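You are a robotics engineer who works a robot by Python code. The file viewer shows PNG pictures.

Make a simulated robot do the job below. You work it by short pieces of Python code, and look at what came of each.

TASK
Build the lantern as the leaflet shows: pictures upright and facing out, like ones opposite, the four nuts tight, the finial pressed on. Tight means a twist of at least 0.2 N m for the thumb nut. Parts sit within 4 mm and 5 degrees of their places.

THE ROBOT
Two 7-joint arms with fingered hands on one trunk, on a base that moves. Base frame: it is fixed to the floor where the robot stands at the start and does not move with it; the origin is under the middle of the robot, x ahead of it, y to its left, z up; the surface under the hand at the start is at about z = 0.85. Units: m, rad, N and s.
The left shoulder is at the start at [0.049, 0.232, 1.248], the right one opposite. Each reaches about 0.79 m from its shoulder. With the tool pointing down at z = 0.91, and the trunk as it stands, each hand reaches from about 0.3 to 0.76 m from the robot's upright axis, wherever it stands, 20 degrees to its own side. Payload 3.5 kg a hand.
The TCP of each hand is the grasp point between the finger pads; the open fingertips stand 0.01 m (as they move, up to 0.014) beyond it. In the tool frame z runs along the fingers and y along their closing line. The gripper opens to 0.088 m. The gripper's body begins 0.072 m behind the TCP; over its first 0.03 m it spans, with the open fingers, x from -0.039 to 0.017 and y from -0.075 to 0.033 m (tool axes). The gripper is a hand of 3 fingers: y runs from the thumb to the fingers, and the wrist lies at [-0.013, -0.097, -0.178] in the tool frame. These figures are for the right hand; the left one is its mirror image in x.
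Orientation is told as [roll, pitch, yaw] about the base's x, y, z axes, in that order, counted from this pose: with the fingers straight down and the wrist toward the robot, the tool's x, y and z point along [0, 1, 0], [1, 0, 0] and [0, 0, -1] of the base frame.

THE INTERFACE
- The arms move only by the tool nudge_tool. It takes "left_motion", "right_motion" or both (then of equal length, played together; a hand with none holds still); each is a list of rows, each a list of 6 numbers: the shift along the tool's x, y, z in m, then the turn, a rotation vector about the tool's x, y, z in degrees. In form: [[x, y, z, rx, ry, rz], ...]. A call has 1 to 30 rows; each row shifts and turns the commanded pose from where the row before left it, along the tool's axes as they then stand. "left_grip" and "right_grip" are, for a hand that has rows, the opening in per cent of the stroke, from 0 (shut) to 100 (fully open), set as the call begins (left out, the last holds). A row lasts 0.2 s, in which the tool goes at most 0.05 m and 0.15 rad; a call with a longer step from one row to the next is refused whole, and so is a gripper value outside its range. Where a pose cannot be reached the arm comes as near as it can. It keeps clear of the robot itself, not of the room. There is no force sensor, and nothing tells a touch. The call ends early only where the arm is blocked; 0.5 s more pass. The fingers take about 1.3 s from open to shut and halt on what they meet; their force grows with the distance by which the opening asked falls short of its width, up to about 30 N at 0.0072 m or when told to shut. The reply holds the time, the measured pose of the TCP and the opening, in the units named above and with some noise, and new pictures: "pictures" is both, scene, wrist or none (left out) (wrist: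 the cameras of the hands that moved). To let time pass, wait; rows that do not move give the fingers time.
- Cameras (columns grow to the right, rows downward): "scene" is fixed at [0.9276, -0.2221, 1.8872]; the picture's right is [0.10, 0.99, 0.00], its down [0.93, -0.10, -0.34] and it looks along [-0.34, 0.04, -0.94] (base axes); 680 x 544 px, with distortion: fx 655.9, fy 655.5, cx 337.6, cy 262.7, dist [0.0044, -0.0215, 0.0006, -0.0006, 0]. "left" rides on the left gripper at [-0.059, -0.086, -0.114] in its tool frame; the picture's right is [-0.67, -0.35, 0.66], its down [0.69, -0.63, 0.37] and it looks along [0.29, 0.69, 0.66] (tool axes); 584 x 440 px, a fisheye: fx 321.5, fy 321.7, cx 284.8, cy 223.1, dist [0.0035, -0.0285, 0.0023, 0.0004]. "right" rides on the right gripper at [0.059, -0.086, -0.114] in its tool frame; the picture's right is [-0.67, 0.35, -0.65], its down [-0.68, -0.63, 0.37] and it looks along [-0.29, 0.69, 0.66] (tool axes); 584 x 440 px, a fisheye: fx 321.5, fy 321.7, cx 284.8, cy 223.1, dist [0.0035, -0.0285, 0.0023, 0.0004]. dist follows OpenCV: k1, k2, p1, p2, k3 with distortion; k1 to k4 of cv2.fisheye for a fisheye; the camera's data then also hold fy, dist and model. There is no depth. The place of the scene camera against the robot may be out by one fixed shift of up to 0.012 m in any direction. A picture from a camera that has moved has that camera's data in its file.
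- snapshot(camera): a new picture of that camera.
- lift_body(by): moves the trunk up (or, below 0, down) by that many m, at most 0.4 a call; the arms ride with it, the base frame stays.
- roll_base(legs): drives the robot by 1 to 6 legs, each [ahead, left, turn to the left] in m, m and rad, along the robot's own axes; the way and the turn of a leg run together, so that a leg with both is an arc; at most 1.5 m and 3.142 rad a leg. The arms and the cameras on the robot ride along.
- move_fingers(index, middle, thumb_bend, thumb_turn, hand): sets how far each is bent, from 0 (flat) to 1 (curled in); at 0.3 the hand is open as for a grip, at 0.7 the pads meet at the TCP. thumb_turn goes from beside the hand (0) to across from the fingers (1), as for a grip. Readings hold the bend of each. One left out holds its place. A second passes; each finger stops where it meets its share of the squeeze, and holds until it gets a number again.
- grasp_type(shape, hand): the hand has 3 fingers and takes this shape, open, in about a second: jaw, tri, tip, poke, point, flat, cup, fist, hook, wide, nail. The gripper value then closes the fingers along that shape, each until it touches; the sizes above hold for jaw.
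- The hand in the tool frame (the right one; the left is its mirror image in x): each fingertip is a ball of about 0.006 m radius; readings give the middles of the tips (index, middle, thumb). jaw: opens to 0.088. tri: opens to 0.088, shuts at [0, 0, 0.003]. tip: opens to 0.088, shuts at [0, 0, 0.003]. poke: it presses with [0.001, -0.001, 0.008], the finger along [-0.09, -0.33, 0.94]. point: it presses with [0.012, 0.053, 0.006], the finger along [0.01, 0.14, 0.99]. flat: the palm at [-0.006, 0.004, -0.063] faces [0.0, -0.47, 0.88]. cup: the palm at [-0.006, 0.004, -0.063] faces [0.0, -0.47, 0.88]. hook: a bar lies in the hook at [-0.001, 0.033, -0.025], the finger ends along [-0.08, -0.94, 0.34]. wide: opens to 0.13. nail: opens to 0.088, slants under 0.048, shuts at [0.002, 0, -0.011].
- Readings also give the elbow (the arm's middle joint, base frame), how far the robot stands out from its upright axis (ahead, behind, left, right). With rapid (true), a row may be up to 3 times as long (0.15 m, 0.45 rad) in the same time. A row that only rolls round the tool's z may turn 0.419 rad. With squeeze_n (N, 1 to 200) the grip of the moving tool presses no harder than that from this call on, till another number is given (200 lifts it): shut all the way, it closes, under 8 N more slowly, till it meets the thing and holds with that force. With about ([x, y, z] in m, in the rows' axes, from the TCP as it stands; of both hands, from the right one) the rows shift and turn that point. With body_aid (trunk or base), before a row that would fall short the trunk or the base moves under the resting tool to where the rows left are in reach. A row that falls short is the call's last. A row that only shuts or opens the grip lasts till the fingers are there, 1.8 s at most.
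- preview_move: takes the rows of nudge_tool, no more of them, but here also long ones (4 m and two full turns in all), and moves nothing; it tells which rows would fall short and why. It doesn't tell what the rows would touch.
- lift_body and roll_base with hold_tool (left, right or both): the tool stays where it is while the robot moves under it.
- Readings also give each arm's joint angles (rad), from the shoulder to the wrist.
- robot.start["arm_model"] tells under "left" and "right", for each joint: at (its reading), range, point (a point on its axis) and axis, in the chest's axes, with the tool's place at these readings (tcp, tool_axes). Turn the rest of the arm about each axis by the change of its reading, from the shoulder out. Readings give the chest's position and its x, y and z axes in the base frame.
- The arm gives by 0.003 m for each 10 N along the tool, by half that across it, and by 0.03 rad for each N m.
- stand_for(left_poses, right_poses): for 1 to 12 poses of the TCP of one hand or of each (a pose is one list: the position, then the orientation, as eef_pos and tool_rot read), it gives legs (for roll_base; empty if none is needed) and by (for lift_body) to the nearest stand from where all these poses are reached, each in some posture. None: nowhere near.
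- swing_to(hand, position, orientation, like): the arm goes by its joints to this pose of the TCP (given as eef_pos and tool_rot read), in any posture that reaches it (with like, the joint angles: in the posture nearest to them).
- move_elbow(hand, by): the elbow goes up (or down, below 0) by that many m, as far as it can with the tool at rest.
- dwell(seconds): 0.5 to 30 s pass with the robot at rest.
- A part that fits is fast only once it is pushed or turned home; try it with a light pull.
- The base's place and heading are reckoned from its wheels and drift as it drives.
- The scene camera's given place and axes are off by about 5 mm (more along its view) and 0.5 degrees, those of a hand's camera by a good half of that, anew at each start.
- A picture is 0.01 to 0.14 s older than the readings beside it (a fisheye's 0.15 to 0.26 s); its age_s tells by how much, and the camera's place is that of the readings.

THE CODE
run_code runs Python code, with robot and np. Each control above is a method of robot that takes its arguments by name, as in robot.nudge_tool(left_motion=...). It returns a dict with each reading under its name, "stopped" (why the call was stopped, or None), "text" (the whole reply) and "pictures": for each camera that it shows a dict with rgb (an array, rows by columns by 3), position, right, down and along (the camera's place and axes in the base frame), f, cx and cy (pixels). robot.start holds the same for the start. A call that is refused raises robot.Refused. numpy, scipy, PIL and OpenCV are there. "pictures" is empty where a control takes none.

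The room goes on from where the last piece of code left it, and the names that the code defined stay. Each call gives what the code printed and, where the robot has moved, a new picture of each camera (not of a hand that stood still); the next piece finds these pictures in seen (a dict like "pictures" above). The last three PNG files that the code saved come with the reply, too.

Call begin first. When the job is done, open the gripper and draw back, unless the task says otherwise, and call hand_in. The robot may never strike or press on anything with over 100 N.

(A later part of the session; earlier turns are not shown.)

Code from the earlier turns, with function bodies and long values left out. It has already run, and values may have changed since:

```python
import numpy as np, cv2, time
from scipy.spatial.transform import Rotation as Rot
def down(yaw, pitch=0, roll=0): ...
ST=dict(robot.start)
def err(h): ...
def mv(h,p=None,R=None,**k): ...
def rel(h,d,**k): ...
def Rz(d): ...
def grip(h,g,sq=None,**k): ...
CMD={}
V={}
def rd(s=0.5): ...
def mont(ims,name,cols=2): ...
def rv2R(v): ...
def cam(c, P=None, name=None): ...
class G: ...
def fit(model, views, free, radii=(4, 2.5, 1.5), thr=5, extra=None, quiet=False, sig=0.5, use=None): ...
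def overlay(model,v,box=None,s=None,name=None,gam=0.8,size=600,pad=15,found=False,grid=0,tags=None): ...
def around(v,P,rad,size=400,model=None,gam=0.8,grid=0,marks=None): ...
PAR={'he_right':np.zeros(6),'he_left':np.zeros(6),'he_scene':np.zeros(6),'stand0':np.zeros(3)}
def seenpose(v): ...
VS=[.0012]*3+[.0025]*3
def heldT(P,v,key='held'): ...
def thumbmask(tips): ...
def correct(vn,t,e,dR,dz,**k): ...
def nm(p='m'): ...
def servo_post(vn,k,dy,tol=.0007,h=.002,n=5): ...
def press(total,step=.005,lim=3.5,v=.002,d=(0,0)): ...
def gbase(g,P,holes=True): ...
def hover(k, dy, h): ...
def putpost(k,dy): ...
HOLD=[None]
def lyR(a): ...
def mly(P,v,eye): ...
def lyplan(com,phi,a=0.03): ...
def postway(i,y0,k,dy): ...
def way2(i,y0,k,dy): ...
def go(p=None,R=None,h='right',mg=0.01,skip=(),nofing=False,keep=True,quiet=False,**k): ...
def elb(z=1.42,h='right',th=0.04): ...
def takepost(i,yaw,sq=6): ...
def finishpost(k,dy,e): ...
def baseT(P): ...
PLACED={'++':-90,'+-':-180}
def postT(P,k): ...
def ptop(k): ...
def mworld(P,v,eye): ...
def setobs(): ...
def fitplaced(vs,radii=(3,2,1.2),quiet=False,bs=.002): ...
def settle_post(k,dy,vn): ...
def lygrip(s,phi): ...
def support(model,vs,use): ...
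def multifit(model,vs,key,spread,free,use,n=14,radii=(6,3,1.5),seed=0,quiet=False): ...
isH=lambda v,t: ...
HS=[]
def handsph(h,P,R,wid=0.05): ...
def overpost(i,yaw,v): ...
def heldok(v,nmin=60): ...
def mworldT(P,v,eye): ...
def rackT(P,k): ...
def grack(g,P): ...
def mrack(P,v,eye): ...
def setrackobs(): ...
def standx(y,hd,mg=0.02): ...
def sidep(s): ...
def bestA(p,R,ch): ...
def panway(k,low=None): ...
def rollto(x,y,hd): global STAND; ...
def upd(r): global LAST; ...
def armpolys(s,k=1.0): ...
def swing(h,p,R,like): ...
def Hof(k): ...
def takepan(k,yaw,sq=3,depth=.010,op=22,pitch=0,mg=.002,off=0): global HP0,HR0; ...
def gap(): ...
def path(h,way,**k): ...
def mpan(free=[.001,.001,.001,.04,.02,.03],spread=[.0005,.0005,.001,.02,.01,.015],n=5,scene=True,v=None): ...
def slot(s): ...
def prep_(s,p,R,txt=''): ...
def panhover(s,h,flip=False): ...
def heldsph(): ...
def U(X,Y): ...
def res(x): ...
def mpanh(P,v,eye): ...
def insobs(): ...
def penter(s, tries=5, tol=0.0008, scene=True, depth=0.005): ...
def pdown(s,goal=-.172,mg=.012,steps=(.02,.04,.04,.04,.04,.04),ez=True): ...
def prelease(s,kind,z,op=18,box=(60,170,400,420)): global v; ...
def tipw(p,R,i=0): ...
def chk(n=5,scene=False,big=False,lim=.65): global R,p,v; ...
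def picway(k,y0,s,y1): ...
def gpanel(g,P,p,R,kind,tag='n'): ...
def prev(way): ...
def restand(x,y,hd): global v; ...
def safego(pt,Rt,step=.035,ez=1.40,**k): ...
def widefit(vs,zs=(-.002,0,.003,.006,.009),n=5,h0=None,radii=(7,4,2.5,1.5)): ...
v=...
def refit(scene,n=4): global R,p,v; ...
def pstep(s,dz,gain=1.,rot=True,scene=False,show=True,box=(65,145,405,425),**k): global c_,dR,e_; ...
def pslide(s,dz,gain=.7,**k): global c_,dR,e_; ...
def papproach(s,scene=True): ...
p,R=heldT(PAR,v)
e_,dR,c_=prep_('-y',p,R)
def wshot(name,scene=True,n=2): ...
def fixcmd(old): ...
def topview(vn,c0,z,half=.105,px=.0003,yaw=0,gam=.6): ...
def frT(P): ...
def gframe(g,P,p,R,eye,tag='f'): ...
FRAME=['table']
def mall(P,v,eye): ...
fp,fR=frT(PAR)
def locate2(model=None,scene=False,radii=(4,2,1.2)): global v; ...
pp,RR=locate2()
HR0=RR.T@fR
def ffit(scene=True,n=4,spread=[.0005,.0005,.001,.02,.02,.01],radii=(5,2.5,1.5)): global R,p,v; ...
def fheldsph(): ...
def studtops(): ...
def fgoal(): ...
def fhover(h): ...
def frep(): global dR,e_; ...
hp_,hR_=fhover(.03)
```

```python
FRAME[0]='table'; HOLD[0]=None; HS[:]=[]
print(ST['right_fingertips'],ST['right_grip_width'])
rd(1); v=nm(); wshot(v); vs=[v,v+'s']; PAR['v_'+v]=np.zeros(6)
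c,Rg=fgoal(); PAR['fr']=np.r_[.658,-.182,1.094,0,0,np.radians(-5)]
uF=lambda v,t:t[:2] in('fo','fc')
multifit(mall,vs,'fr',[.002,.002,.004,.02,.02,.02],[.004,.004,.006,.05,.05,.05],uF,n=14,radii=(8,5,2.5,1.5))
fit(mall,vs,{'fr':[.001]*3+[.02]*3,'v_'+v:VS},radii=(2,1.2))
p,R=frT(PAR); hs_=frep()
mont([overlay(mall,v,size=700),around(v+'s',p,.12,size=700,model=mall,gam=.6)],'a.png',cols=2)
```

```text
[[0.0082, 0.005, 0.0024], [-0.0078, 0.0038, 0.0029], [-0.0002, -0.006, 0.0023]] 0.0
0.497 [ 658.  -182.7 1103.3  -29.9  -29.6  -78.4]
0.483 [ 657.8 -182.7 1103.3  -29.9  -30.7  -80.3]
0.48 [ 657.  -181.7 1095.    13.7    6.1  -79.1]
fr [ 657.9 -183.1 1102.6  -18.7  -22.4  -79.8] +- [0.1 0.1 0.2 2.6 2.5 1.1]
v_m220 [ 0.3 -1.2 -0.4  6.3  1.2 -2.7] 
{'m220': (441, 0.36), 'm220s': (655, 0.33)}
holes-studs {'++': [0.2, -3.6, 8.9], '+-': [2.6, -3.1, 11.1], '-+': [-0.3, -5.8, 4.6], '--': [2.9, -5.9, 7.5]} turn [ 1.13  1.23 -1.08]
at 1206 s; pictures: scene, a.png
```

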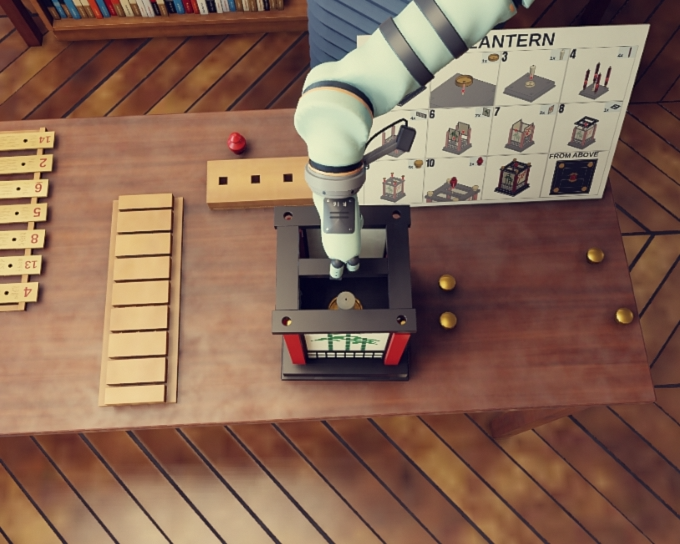

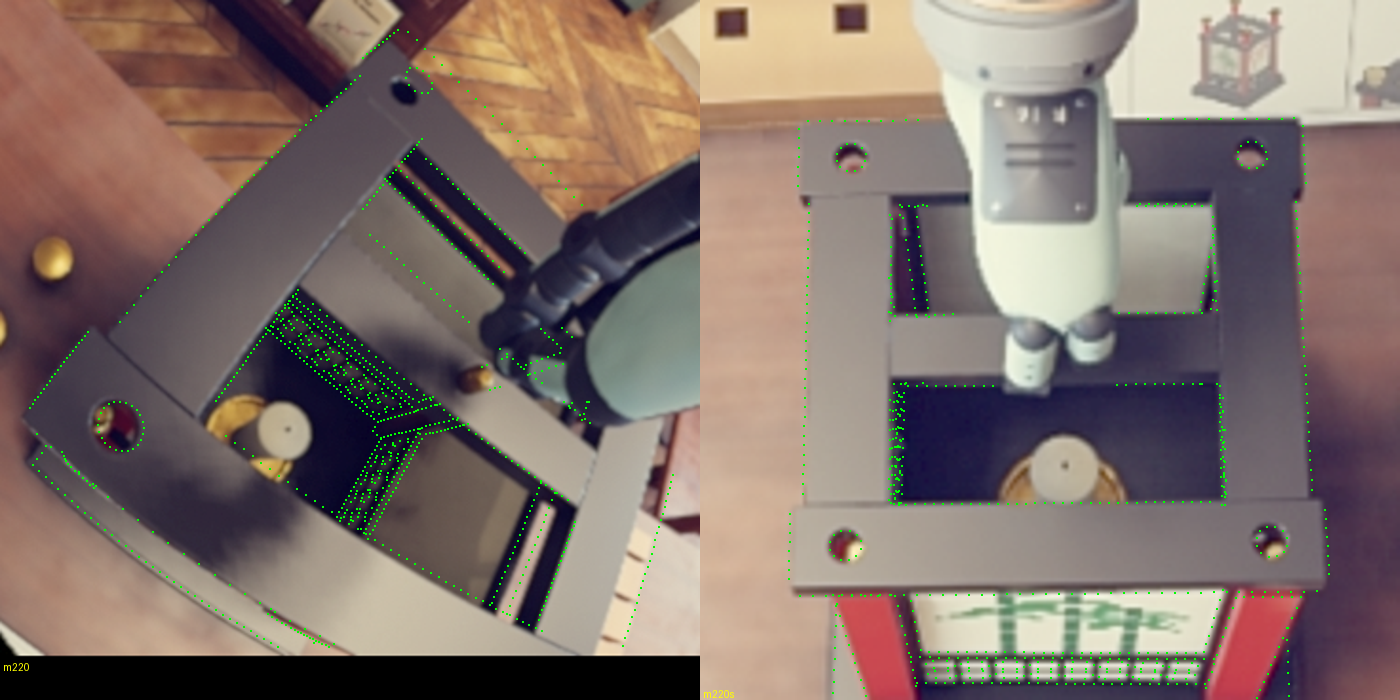

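```python
def gframe(g,P,p,R,eye,tag='f'):
    ho,hl,hi,hb,t,rh,rp,hp=P['fd']; g.at(p,R); w=(ho-hi)/2; c=(ho+hi)/2; e=R.T@(eye-p)
    def edges(ax,pos,a,b,sgn):
        n=np.zeros(3); n[ax]=sgn; d=(e[ax]-pos)*sgn; wall=d>0
        for z in(t,0):
            A=np.zeros(3);B=np.zeros(3); A[ax]=B[ax]=pos; A[1-ax]=a; B[1-ax]=b; A[2]=B[2]=z
            if z>0 and (not wall or d/abs(e[2])>.25): g.seg(A,B,(0,0,1),tag=tag+'o')
            if z==0 and wall: g.seg(A,B,n,tag=tag+'o')
    for s in(-1,1):
        g.occ((s*c,0,t/2),(w-.0003,hl-.0003,t/2-.0003)); g.occ((0,s*c,t/2),(hi,w-.0003,t/2-.0003))
        edges(0,s*ho,-hl+.003,hl-.003,s); edges(1,s*ho,-hi+.004,hi-.004,s); edges(0,s*hi,-hi+.006,hi-.006,-s); edges(0,s*hb,-hi+.006,hi-.006,s)
        for k in(-1,1):
            edges(1,s*hl,k*c-w+.003,k*c+w-.003,s); edges(1,s*hi,k*(hb+.005),k*(hi-.005),-s)
            g.circ((s*.07,k*.07,t),rh,tag=tag+'c',N=16)
    g.occ((0,0,t/2),(hb-.0003,hi,t/2-.0003)); g.cyl((0,0),rp,t,t+hp,eye,tag=tag+'p')
    return g
PAR['v_'+v]=np.zeros(6); PAR['fr']=np.array([657,-181.7,1095,13.7,6.1,-79.1])/1000
multifit(mall,vs,'fr',[.001,.001,.001,.01,.01,.01],[.003,.003,.003,.03,.03,.03],uF,n=8,radii=(4,2.5,1.5))
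fit(mall,vs,{'fr':[.001]*3+[.02]*3,'v_'+v:VS,'fd':[0,0,0,0,.001,0,0,0]},radii=(2,1.2))
p,R=frT(PAR); hs_=frep()
mont([overlay(mall,v,size=700),around(v+'s',p,.12,size=700,model=mall,gam=.6)],'a.png',cols=2)
```

```text
0.528 [ 655.5 -181.7 1095.3    6.   -14.4  -83.8]
0.514 [ 657.1 -181.7 1095.    12.4    6.3  -79.2]
0.514 [ 657.2 -181.7 1095.    12.8    6.3  -78.8]
fr [ 655.1 -182.8 1094.7   14.    -8.6  -84. ] +- [0.1 0.1 0.2 2.3 2.2 1. ]
v_m220 [-0.4 -2.4  0.2  7.9  0.3 -1.7] 
fd [84.2 88.2 56.2 11.  10.9  5.2  3.5 12. ] +- [0.  0.  0.  0.  0.2 0.  0.  0. ]
{'m220': (527, 0.26), 'm220s': (688, 0.24)}
holes-studs {'++': [-2.3, -3.6, 2.1], '+-': [-0.4, -3.1, -0.1], '-+': [-2.8, -5.2, -0.0], '--': [-0.1, -5.3, -1.7]} turn [-0.78  0.53 -0.84]
at 1206 s; pictures: a.png
```

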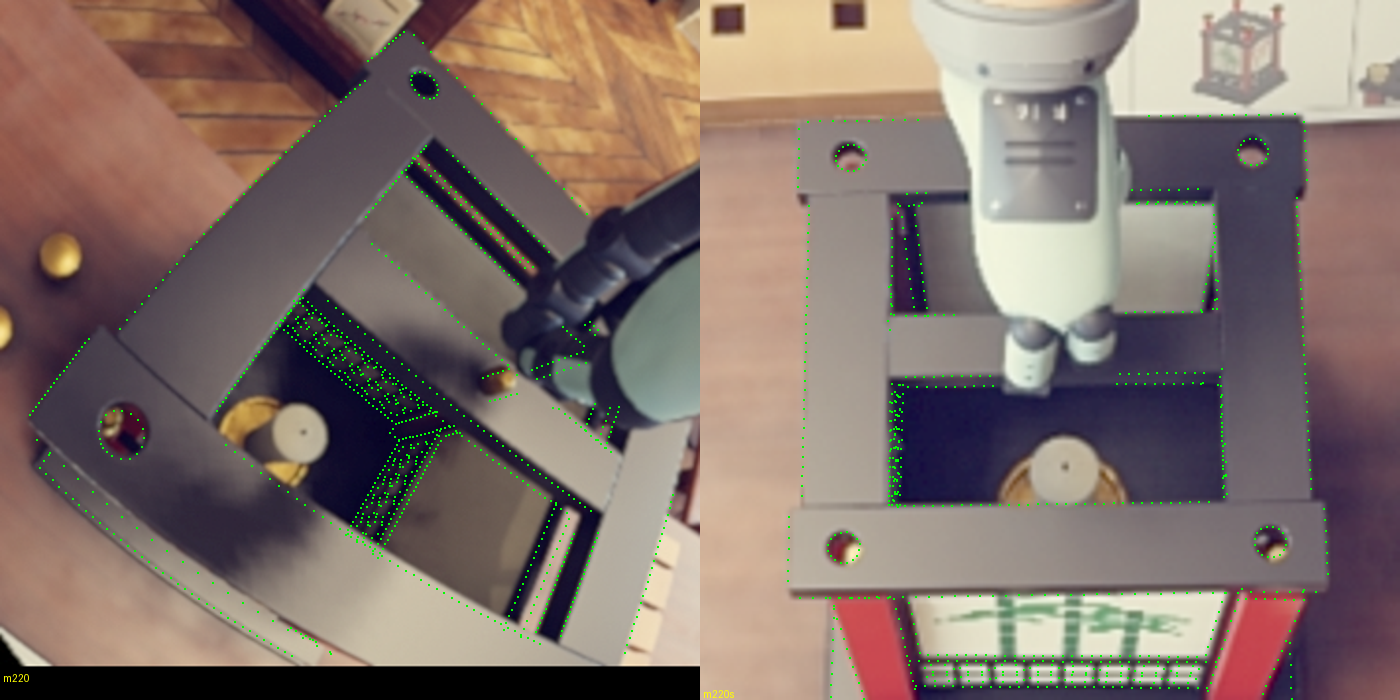

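```python
PAR['fd'][4]=.0108
fp,fR=frT(PAR); Rf=down(np.degrees(PAR['fr'][5]))
grip('right',42); rd(.5)
tg=np.r_[fp[:2],fp[2]+.0035+.003]; print(tg)
pp,RR=seenpose(v); d=pp-CMD['right'][0]
mv('right',tg-d+[0,0,.012],Rf,v=.005,quiet=True)
v=nm(); wshot(v); fit(mall,[v,v+'s'],{'v_'+v:VS,'fr':[.0005,.0005,.0005,.005,.005,.005]},radii=(3,2,1.2)); pp,RR=seenpose(v); fp,fR=frT(PAR)
tg=np.r_[fp[:2],fp[2]+.0035+.003]
rel('right',tg-pp,v=.004,quiet=True); pp,RR=locate2()
print([((fR.T@(pp+RR@t_-fp))*1000).round(1) for t_ in np.array(ST['right_fingertips'])])
```

```text
r at [ 0.6588 -0.1811  1.1301] [-0.9 -0.7 -6.4] err [ 0.9 -2.2 -2.8] [-0.3 -0.1  0.1] w 0.0342 t 1207.4
[ 0.6551 -0.1828  1.1012]
v_m221 [-1.4 -1.   0.3 -0.5 -3.8 -2.8] 
fr [ 655.2 -183.1 1095.2    7.4   -1.4  -82.5] +- [0.1 0.1 0.1 1.8 1.7 0.9]
{'m221': (651, 0.29), 'm221s': (685, 0.25)}
m222 seen-cmd [-0.9 -1.9 -0.6] [ 0.33 -0.33 -0.35] fit 644 0.29
[array([24.3,  7.3,  3.8]), array([24.2, -8.4,  3.4]), array([-25.4,  -0.4,   3.2])]
at 1211 s; pictures: scene, right
```

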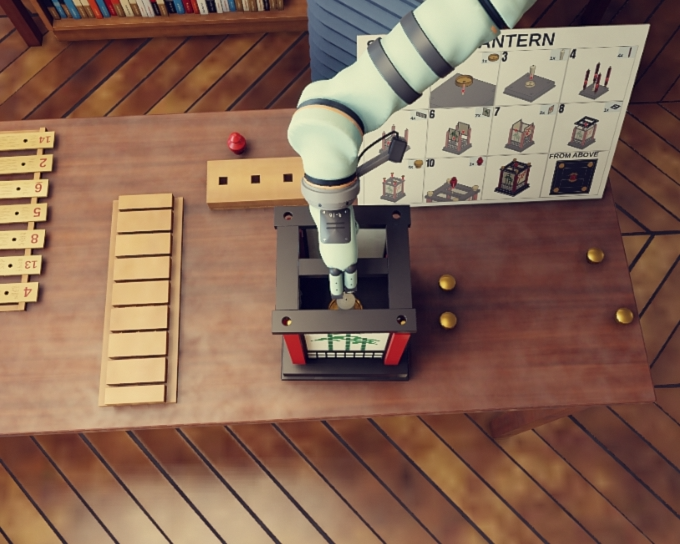

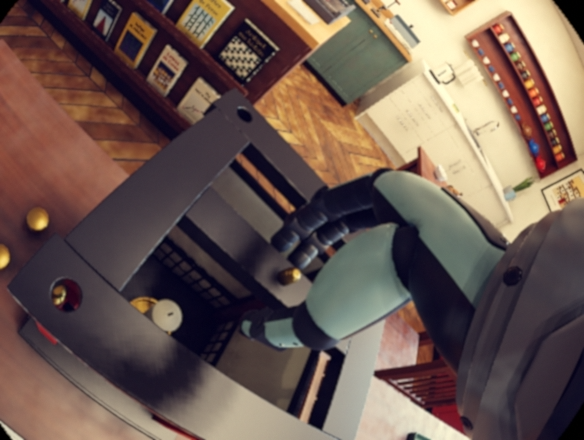

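```python
grip('right',0,sq=8); rd(1); print(ST['right_grip_width'],ST['right_fingertips'])
v=nm(); wshot(v); fit(mall,[v,v+'s'],{'v_'+v:VS,'fr':[.002,.002,.001,.01,.01,.02]},radii=(4,2,1.2)); pp,RR=seenpose(v); fp,fR=frT(PAR)
HR0=RR.T@fR; HP0=np.zeros(3); PAR['held']=np.r_[RR.T@(fp-pp),0,0,0]; FRAME[0]='held'; HOLD[0]=.012
rel('right',(0,0,.003),v=.002,quiet=True); ffit(); hs_=frep()
mont([overlay(mall,v,size=700),around(v+'s',p,.12,size=700,model=mall,gam=.6)],'a.png',cols=2)
```

```text
r at [ 0.6557 -0.1812  1.1021] [ 0.4 -0.1 -4.9] err [-0.1  0.5 -0.3] [ 0.4 -0.1 -0.1] w 0.0178 t 1212.7
0.0178 [[0.0069, 0.0142, 0.0036], [-0.0075, 0.0146, 0.0028], [-0.0002, -0.016, 0.0017]]
v_m223 [-1.5 -1.2  0.1  0.  -2.1 -2.8] 
fr [ 655.  -183.2 1095.3    7.1    0.4  -86.4] +- [0.1 0.1 0.1 1.8 1.7 0.9]
{'m223': (639, 0.29), 'm223s': (677, 0.27)}
m224 1215.5 0.62 [ 0.4 -1.2  6.  25.5  5.2 11.3] at [ 0.6555 -0.1827  1.0975] [ 0.76  1.81 -5.59] w 0.0174
holes-studs {'++': [-1.1, -4.5, 1.9], '+-': [-1.2, -3.8, 0.1], '-+': [-1.4, -4.2, 5.4], '--': [-0.7, -4.1, 4.1]} turn [-0.85 -1.77 -0.06]
at 1215 s; pictures: scene, right, a.png
```

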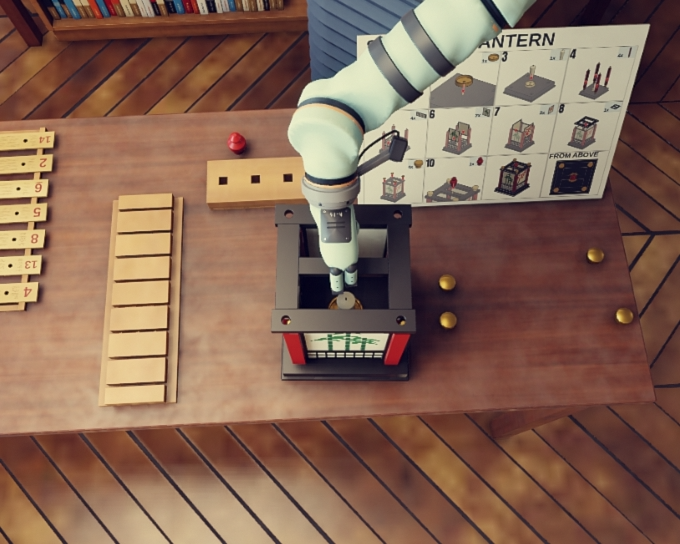

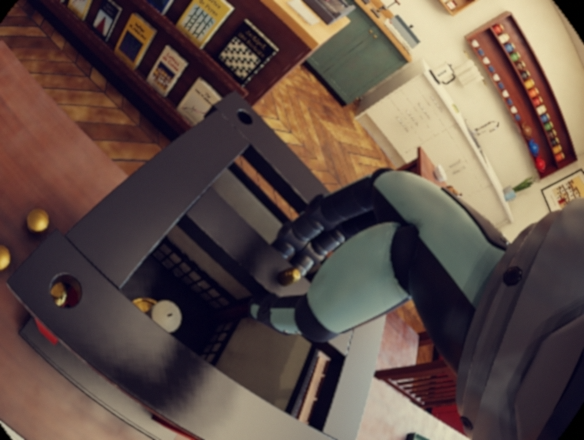

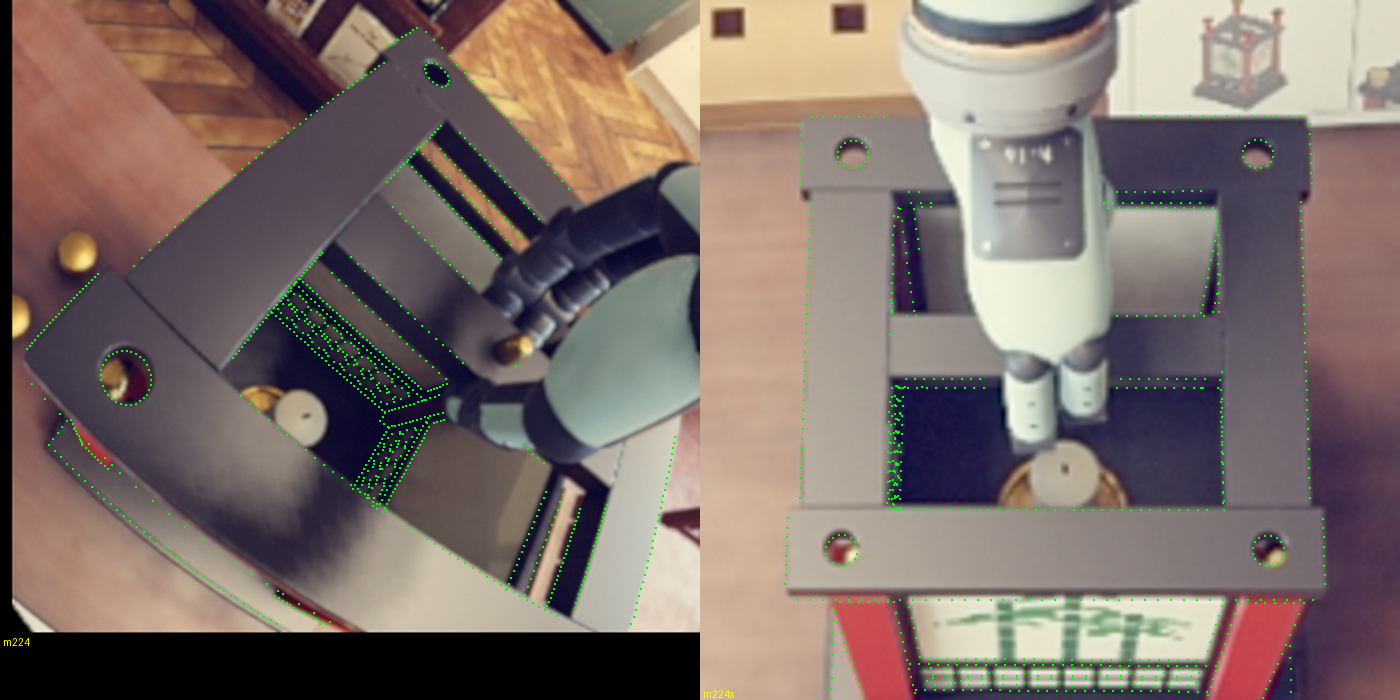

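```python
def fstep(dz,gain=1.,rot=True,**k):
    global hs_
    correct(v,p,e_*gain,dR if rot else np.eye(3),dz,quiet=True,v=k.get('v',.002),w=.7); ffit(); hs_=frep(); print('err',err('right')[0].round(1))
def fshow():
    S=studtops(); ims=[around(v,S['-+'],.016,size=350,model=mall,gam=.6)]+[around(v+'s',S[k],.016,size=350,model=None,gam=.6) for k in('--','-+')]+[around(v,S['++'],.016,size=350,model=mall,gam=.6)]+[around(v+'s',S[k],.016,size=350,gam=.6) for k in('+-','++')]
    mont(ims,'a.png',cols=3)
fstep(.0005); fstep(-(hs_[:,2].min()-.0015),gain=.8); fshow()
```

```text
m225 1216.8 0.53 [ 0.2 -0.9  6.2 25.8 -0.1  0.5] at [ 0.6573 -0.1797  1.0977] [-0.66  0.5  -5.08] w 0.0174
holes-studs {'++': [0.1, -0.8, 2.1], '+-': [1.4, -0.3, 3.6], '-+': [-0.3, -1.8, 2.3], '--': [1.7, -1.7, 4.3]} turn [ 0.64 -0.53 -0.57]
err [ 0.5 -0.8 -1.9]
m226 1218.0 0.46 [ 0.1 -0.5  6.5 21.1 -4.  -1.2] at [ 0.657  -0.176   1.0966] [ 0.13 -0.33 -5.4 ] w 0.0174
holes-studs {'++': [0.2, 2.5, 3.0], '+-': [0.7, 3.1, 2.4], '-+': [-0.2, 2.3, 1.2], '--': [1.0, 2.4, 1.2]} turn [-0.12  0.33 -0.25]
err [ 0.9 -0.8 -0.9]
at 1218 s; pictures: scene, right, a.png
```

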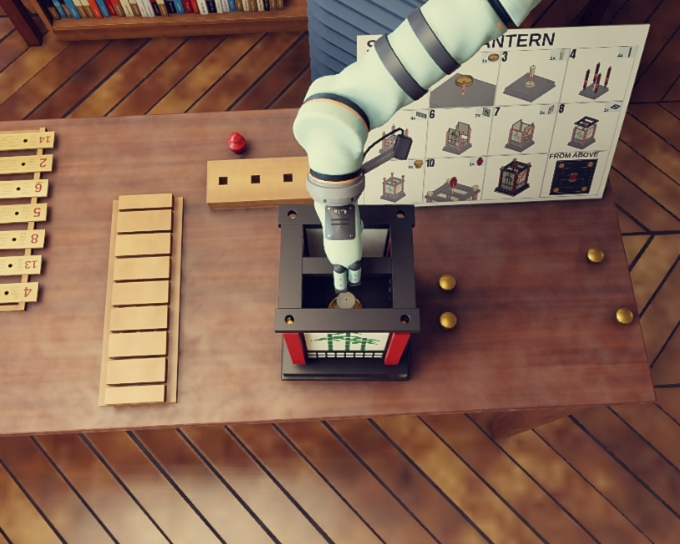

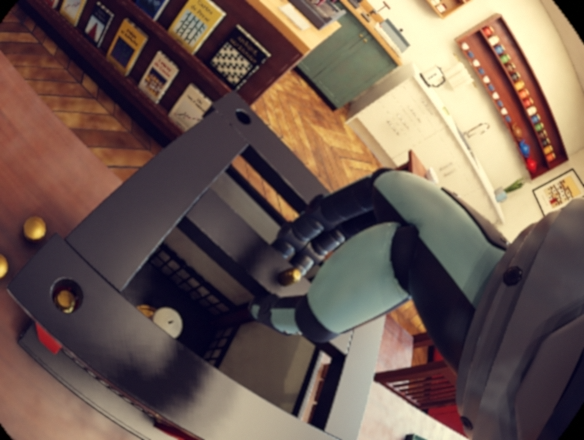

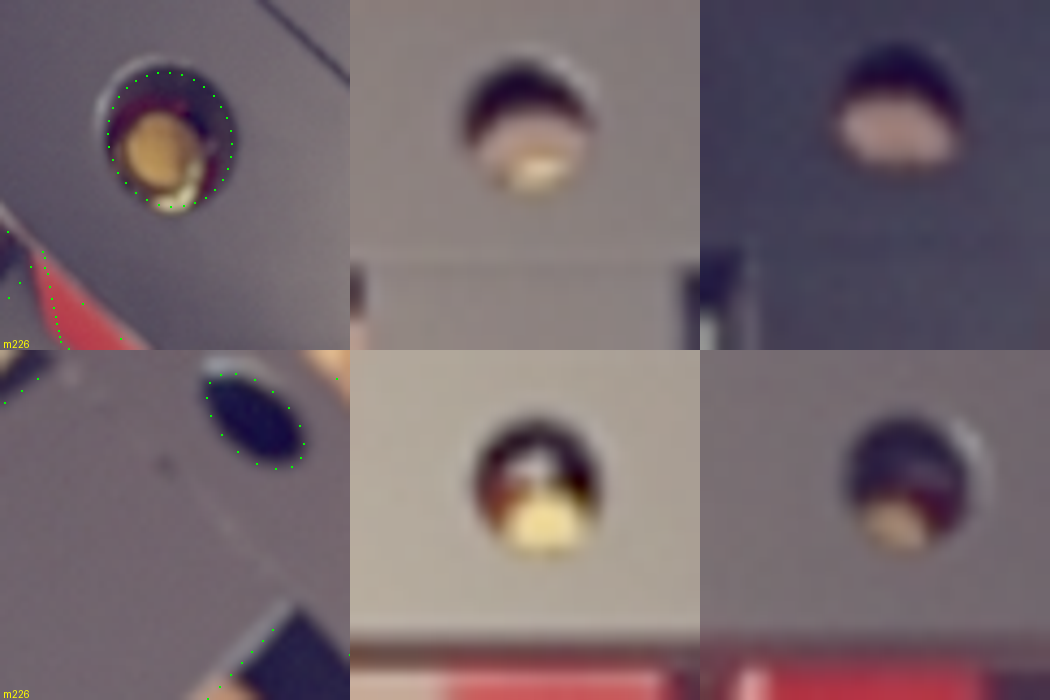

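```python
rel('right',(0,-.0003,-.006),v=.0015,quiet=True); ffit(); hs_=frep(); print(err('right')[0]); fshow()
```

```text
m227 1219.7 0.56 [ 0.2 -0.7  6.3 26.   2.1 -2.1] at [ 0.6567 -0.1789  1.0904] [ 0.38  0.02 -5.36] w 0.0174
holes-studs {'++': [-0.1, -0.4, -3.3], '+-': [0.5, 0.2, -4.5], '-+': [-0.5, -0.7, -4.2], '--': [0.8, -0.6, -4.8]} turn [-0.38 -0.   -0.29]
[ 1.2044 -0.7343 -2.7676]
at 1220 s; pictures: scene, right, a.png
```

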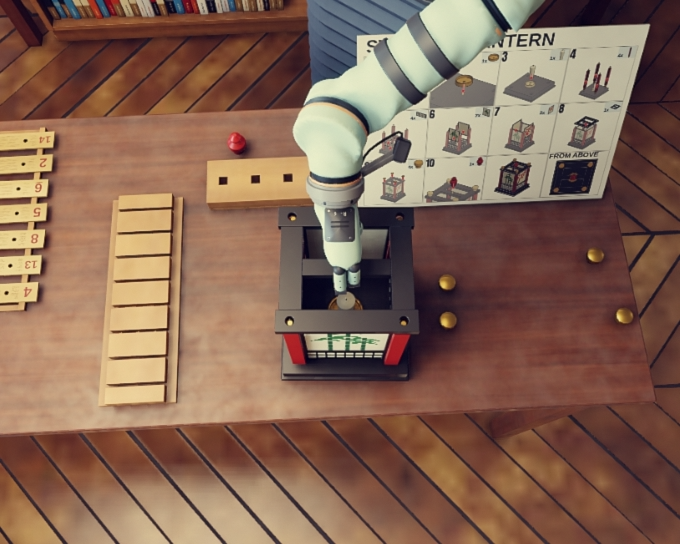

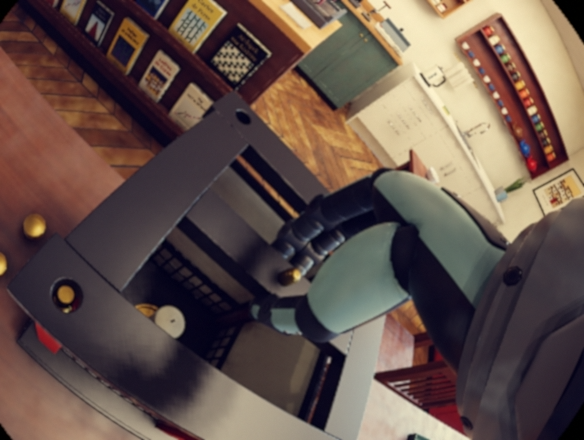

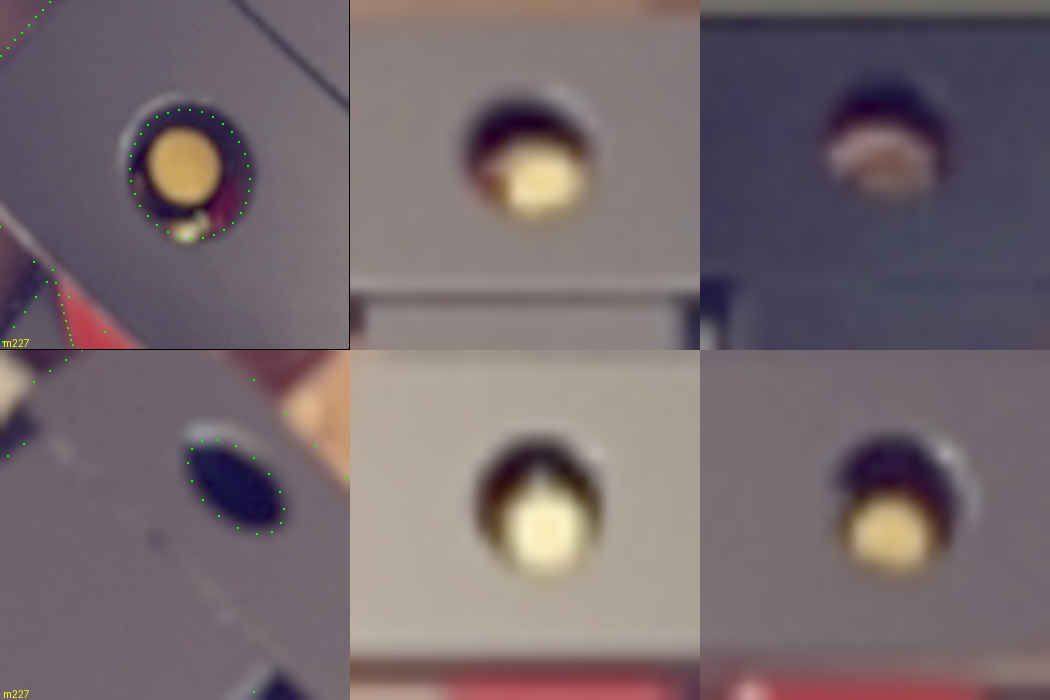

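```python
rel('right',(0,0,-.007),v=.002,quiet=True); ffit(); hs_=frep(); print(err('right')[0])
rel('right',(0,0,-.007),v=.002,quiet=True); ffit(); hs_=frep(); print(err('right')[0]); fshow()
```

```text
m228 1221.3 0.55 [ 0.2 -1.6  5.8 29.7 10.2 -2.2] at [ 0.6555 -0.1786  1.0852] [ 0.88  0.13 -5.26] w 0.0174
holes-studs {'++': [-1.5, -0.0, -8.0], '+-': [-0.7, 0.6, -10.4], '-+': [-1.9, -0.6, -8.6], '--': [-0.3, -0.5, -10.4]} turn [-0.88 -0.09 -0.39]
[ 1.1044 -1.3343 -0.9676]
m229 1222.9 0.61 [ 0.1 -1.5  6.  28.1  8.8 -0.5] at [ 0.6557 -0.1793  1.0782] [ 0.71  0.11 -5.36] w 0.0174
holes-studs {'++': [-1.1, -0.8, -15.2], '+-': [-0.6, -0.2, -17.2], '-+': [-1.5, -1.1, -15.9], '--': [-0.2, -1.0, -17.3]} turn [-0.72 -0.07 -0.29]
[ 1.3044 -1.4343 -1.0676]
at 1223 s; pictures: scene, right, a.png
```

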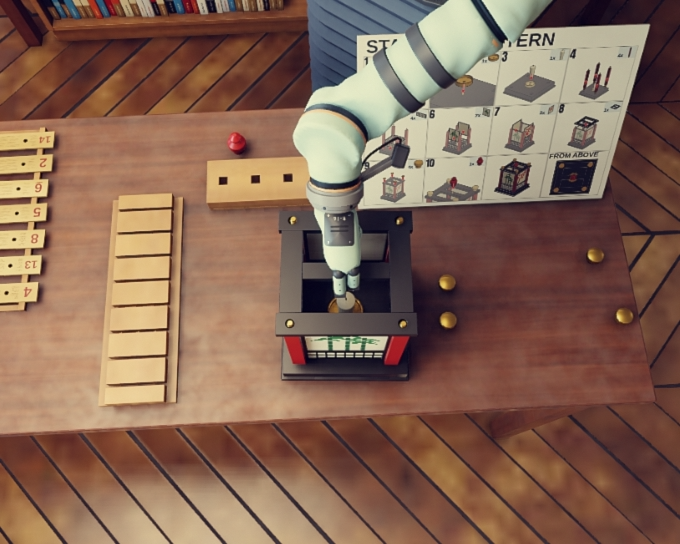

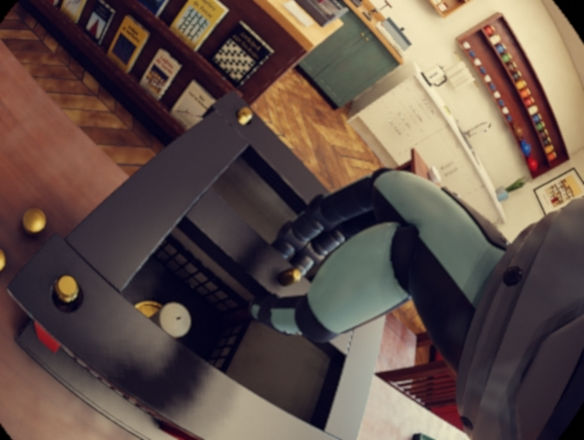

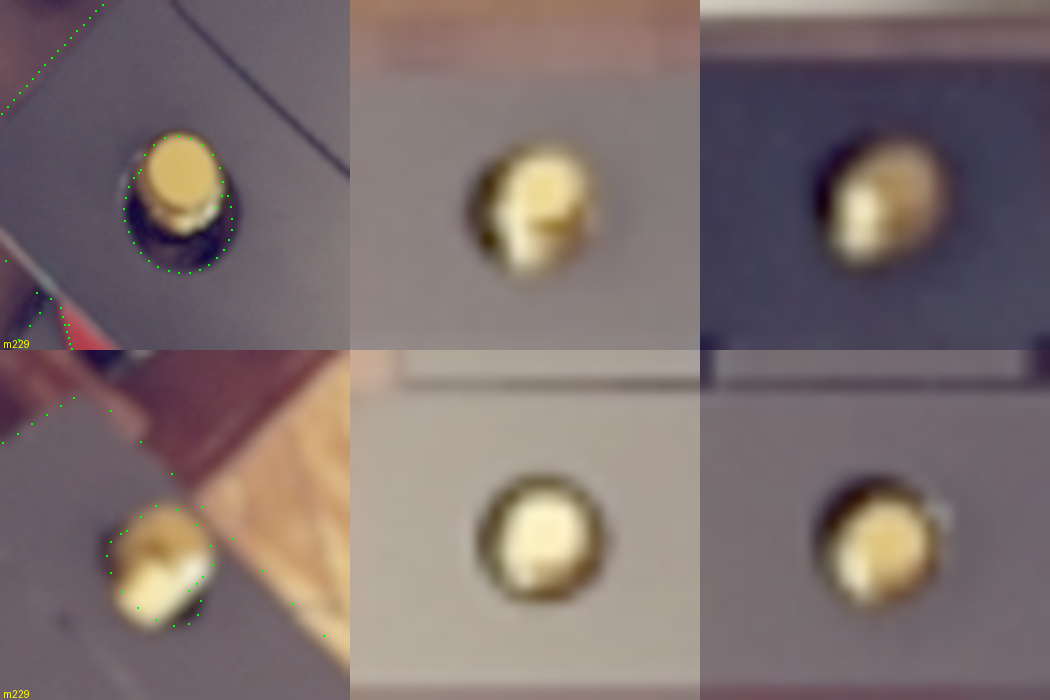

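```python
rel('right',(0,0,-.004),v=.0015,quiet=True); print(err('right')[0])
HOLD[0]=None; grip('right',42); rd(.5)
FRAME[0]='table'; PAR['fr']=np.r_[p[:2],1.0765,0,0,np.radians(-5.4)]
rel('right',(0,0,.02),v=.005,quiet=True); rel('right',(0,0,.05),v=.015,quiet=True)
wshot('h1'); safego(np.array([.67,-.21,1.16]),down(50),ez=1.38,step=.06); wshot('h2')
vs=['h1','h2','h1s','h2s']
fit(mall,vs,{'fr':[.002]*3+[.02]*3,'base':[.002,.002,0,.01],'v_h1':VS,'v_h2':VS},radii=(4,2.5,1.5))
setobs(); insobs(); p,R=frT(PAR); hs_=frep()
mont([overlay(mall,'h1',size=700),overlay(mall,'h2',size=700)],'a.png',cols=2)
```

```text
[-0.2956 -1.0343  1.7324]
r at [ 0.6564 -0.1778  1.081 ] [ 0.2 -1.9 -5.4] err [ 0.3 -0.8 -0.3] [0.2 0.4 0.1] w 0.0362 t 1225.3
r at [ 0.6695 -0.2127  1.1603] [ 0.1  0.1 50.1] err [-0.5 -2.7  0.3] w 0.0366 q [2.4 1.2 2.  1.5 0.8 1.5 0.7] elz 1.47 (0.134, 'palm', 'P+-')
fr [ 654.9 -178.8 1077.2   -1.2   -3.   -92.7] +- [0.1 0.1 0.2 1.5 1.4 0.8]
base [ 657.  -178.4  885.4 -101. ] +- [0.1 0.1 0.  0.7]
v_h1 [-1.6 -2.1  0.8  0.4 -2.4 -2.1] 
v_h2 [-1.1 -0.2  1.8 -4.   0.1 -2.1] 
{'h1': (639, 0.31), 'h2': (778, 0.39), 'h1s': (722, 0.27), 'h2s': (673, 0.24)}
holes-studs {'++': [-2.1, -0.3, -16.8], '+-': [-1.3, 0.2, -16.9], '-+': [-2.5, -0.9, -18.2], '--': [-0.9, -0.8, -17.7]} turn [ 0.08  0.17 -0.41]
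at 1235 s; pictures: scene, right, a.png
```

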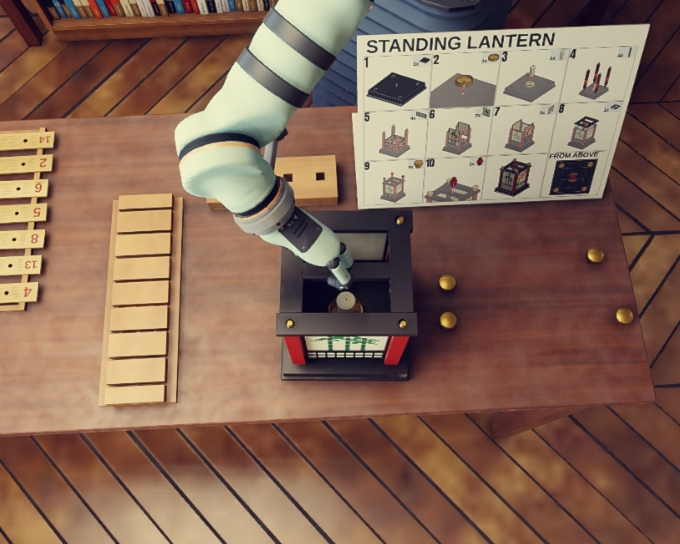

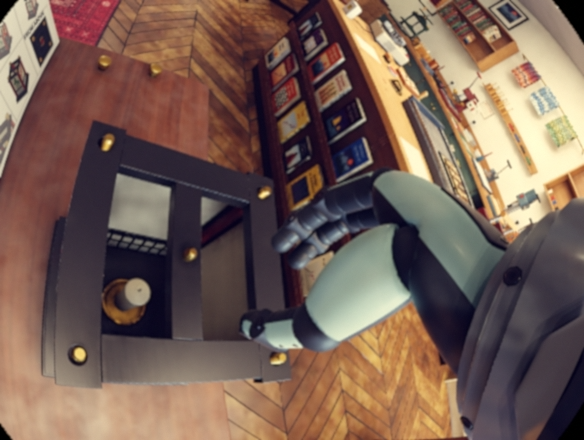

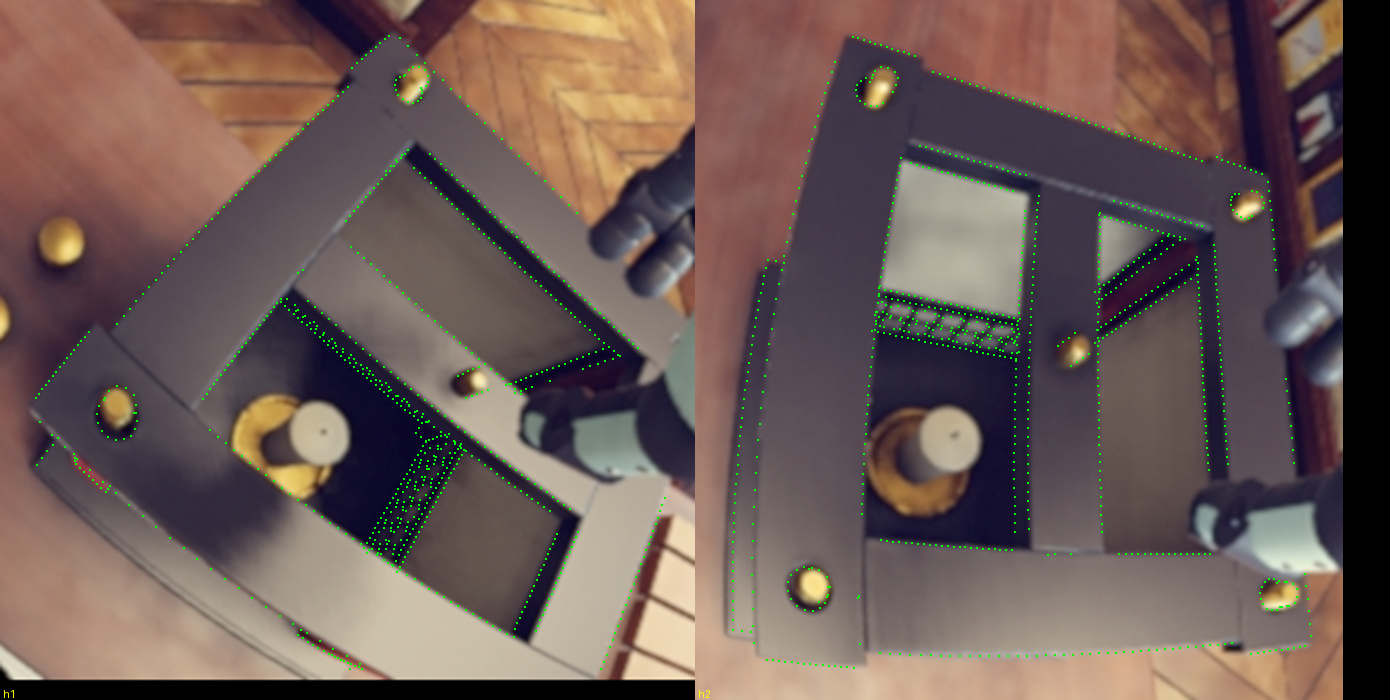

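```python
NUT0={'a':(.616,-.0075),'b':(.678,-.016),'c':(.589,.2465),'d':(.70,.268)}
ims=[]
for k,n_ in [('m213','c'),('m213','b'),('m211','c'),('g4','c'),('g4','d'),('g3','d'),('m191','d'),('m68','b'),('m98','a')]:
    try: ims.append(around(k,np.r_[NUT0[n_],.86],.028,size=400,gam=.6))
    except Exception as ex: print(k,ex)
mont(ims,'a.png',cols=3)
```

```text
at 1235 s; pictures: a.png
```

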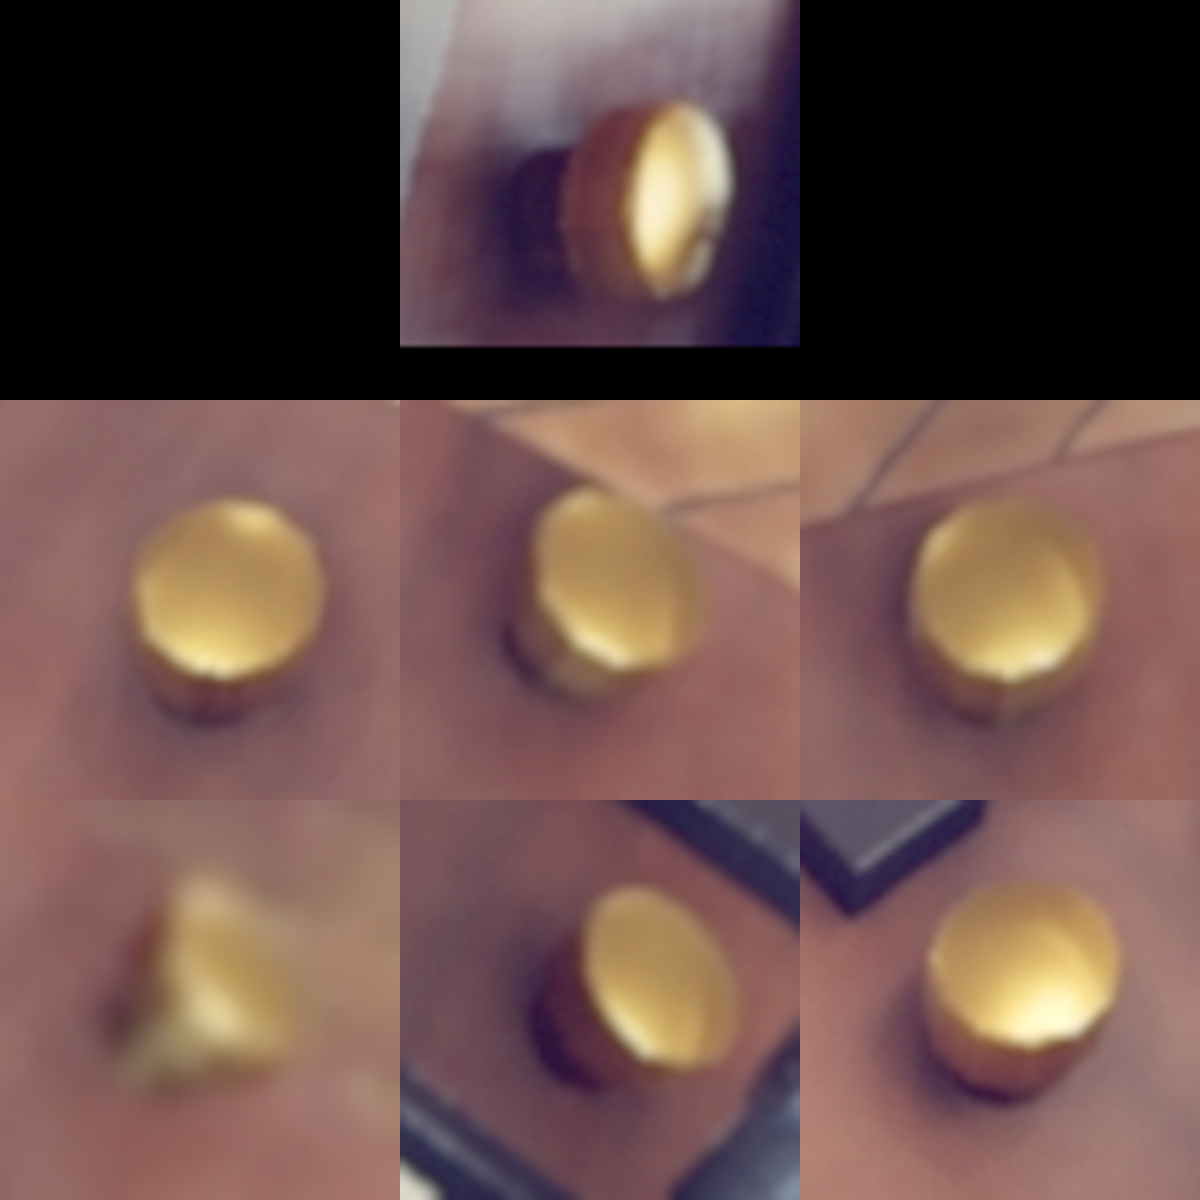

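```python
def avg(ks): return np.mean([V[k]['rgb'].astype(float) for k in ks],0)
ims=[]
for k in ('m213','m217','m212'):
    ims.append(around(k,np.r_[NUT0['d'],.861],.024,size=460,gam=.55)); 
for k in ('m213','m217','m99'):
    ims.append(around(k,np.r_[NUT0['b'],.861],.024,size=460,gam=.45)); 
mont(ims,'a.png',cols=3)
for k in ('m213','m217','m99'):
  for n_ in 'db':
    d=cam(k)['position']-np.r_[NUT0[n_],.861]; print(k,n_,np.linalg.norm(d).round(3),np.degrees(np.arcsin(d[2]/np.linalg.norm(d))).round(1))
```

```text
m213 d 0.176 41.6
m213 b 0.237 29.7
m217 d 0.187 46.1
m217 b 0.246 33.2
m99 d 0.461 24.9
m99 b 0.277 44.4
at 1235 s; pictures: a.png
```

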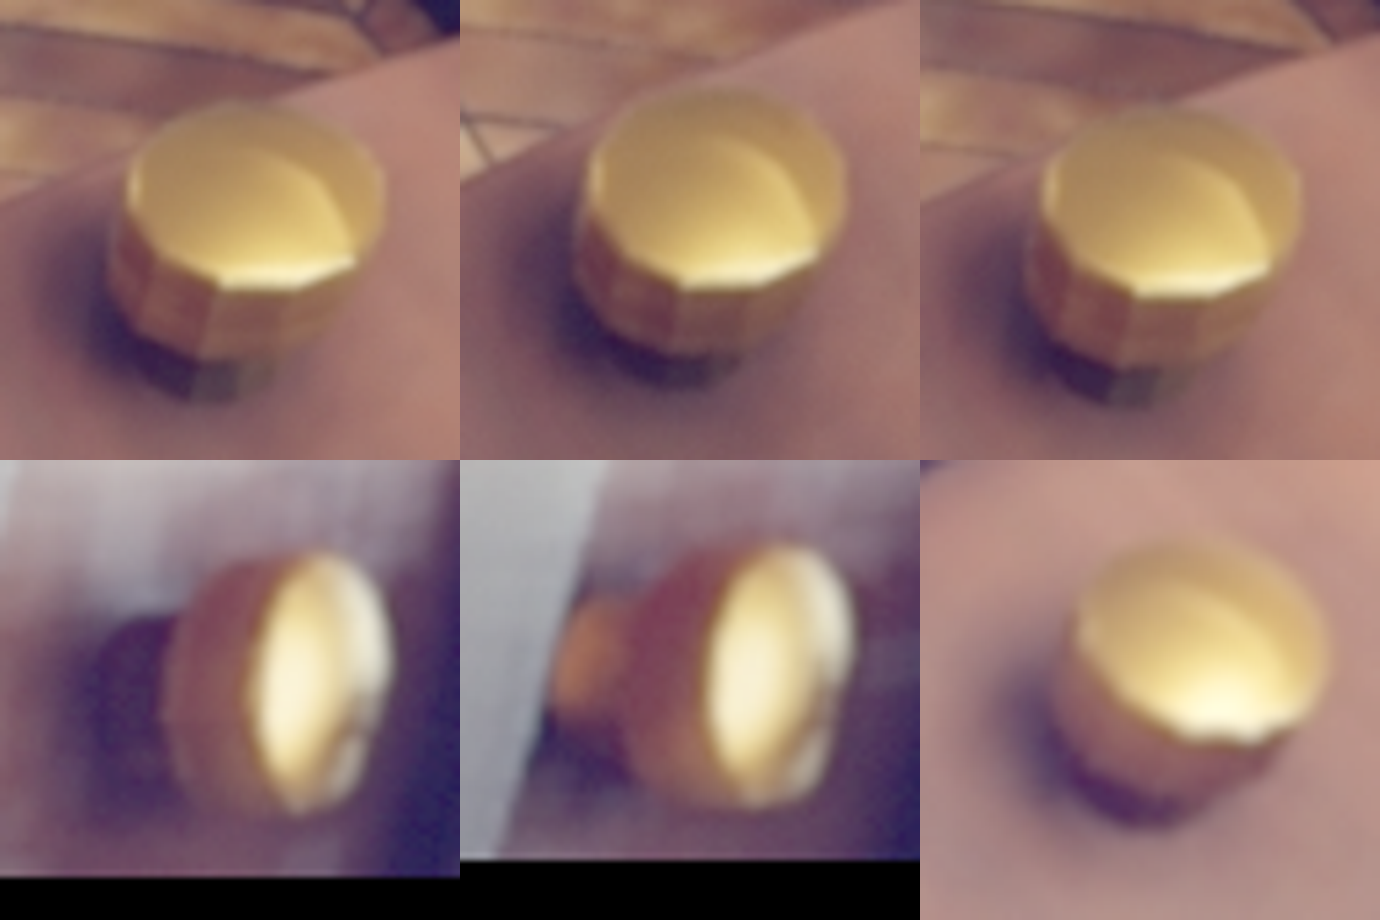

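```python
PAR['nu']=np.array([.013,.021,.011,.0085])  # head radius, top, head's underside, boss radius
for k,xy in NUT0.items(): PAR['n'+k]=np.r_[xy,.8505,0,0]
NUTS=list('abcd')
def nutT(P,k): x=P['n'+k]; return x[:3],rv2R([x[3],x[4],0])
def gnut(g,P,p,R,eye,tag):
    r,H,h0,rb=P['nu']; g.at(p,R); e=R.T@(eye-p); a0=np.arctan2(e[1],e[0]); rho=np.hypot(e[0],e[1])
    g.circ((0,0,H),r,tag=tag+'t',N=24)
    def arc(rr,z,half,N=10):
        a=a0+np.linspace(-half,half,N+1)
        for i in range(N): m=(a[i]+a[i+1])/2; g.seg((rr*np.cos(a[i]),rr*np.sin(a[i]),z),(rr*np.cos(a[i+1]),rr*np.sin(a[i+1]),z),(np.cos(m),np.sin(m),0),tag=tag+'r')
    if rho>r*3:
        ha=np.arccos(r/rho); arc(r,h0,ha*.95)
        for s in(-1,1): a=a0+s*ha; g.seg((r*np.cos(a),r*np.sin(a),h0),(r*np.cos(a),r*np.sin(a),H),(np.cos(a0),np.sin(a0),0),tag=tag+'r')
        tn=e[2]/rho; vis=h0/tn-(r-rb)
        if vis>.0015: arc(rb,0,min(1.2,np.arccos(max(-1,1-min(vis,.01)/.012))),6)
    g.occ((0,0,(H+h0)/2),(r*.68,r*.68,(H-h0)/2-.0005))
    return g
def mnuts(P,v,eye):
    g=G()
    for k in NUTS: gnut(g,P,*nutT(P,k),eye,'n'+k)
    return g
vs=['m211','m212','m213','m217','g2','g3','g4','g1','h1','g1s','h1s']
fr={'n'+k:[.004,.004,0,0,0] for k in NUTS}; fr['nu']=[.001,.002,.002,.001]
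fit(mnuts,vs,fr,radii=(5,3,2,1.5))
mont([around(k,nutT(PAR,n_)[0]+[0,0,.01],.024,size=350,gam=.55,model=mnuts) for k,n_ in[('m213','d'),('m213','b'),('g4','c'),('g4','d'),('g2','a'),('g2','b'),('h1s','a'),('h1s','c')]],'a.png',cols=4)
```

```text
Traceback (most recent call last):
  File "code218", line 25, in <module>
    fit(mnuts,vs,fr,radii=(5,3,2,1.5))
    ~~~^^^^^^^^^^^^^^^^^^^^^^^^^^^^^^^
IndexError: index 162 is out of bounds for axis 0 with size 162
at 1235 s; pictures: none, as the robot has not moved
```

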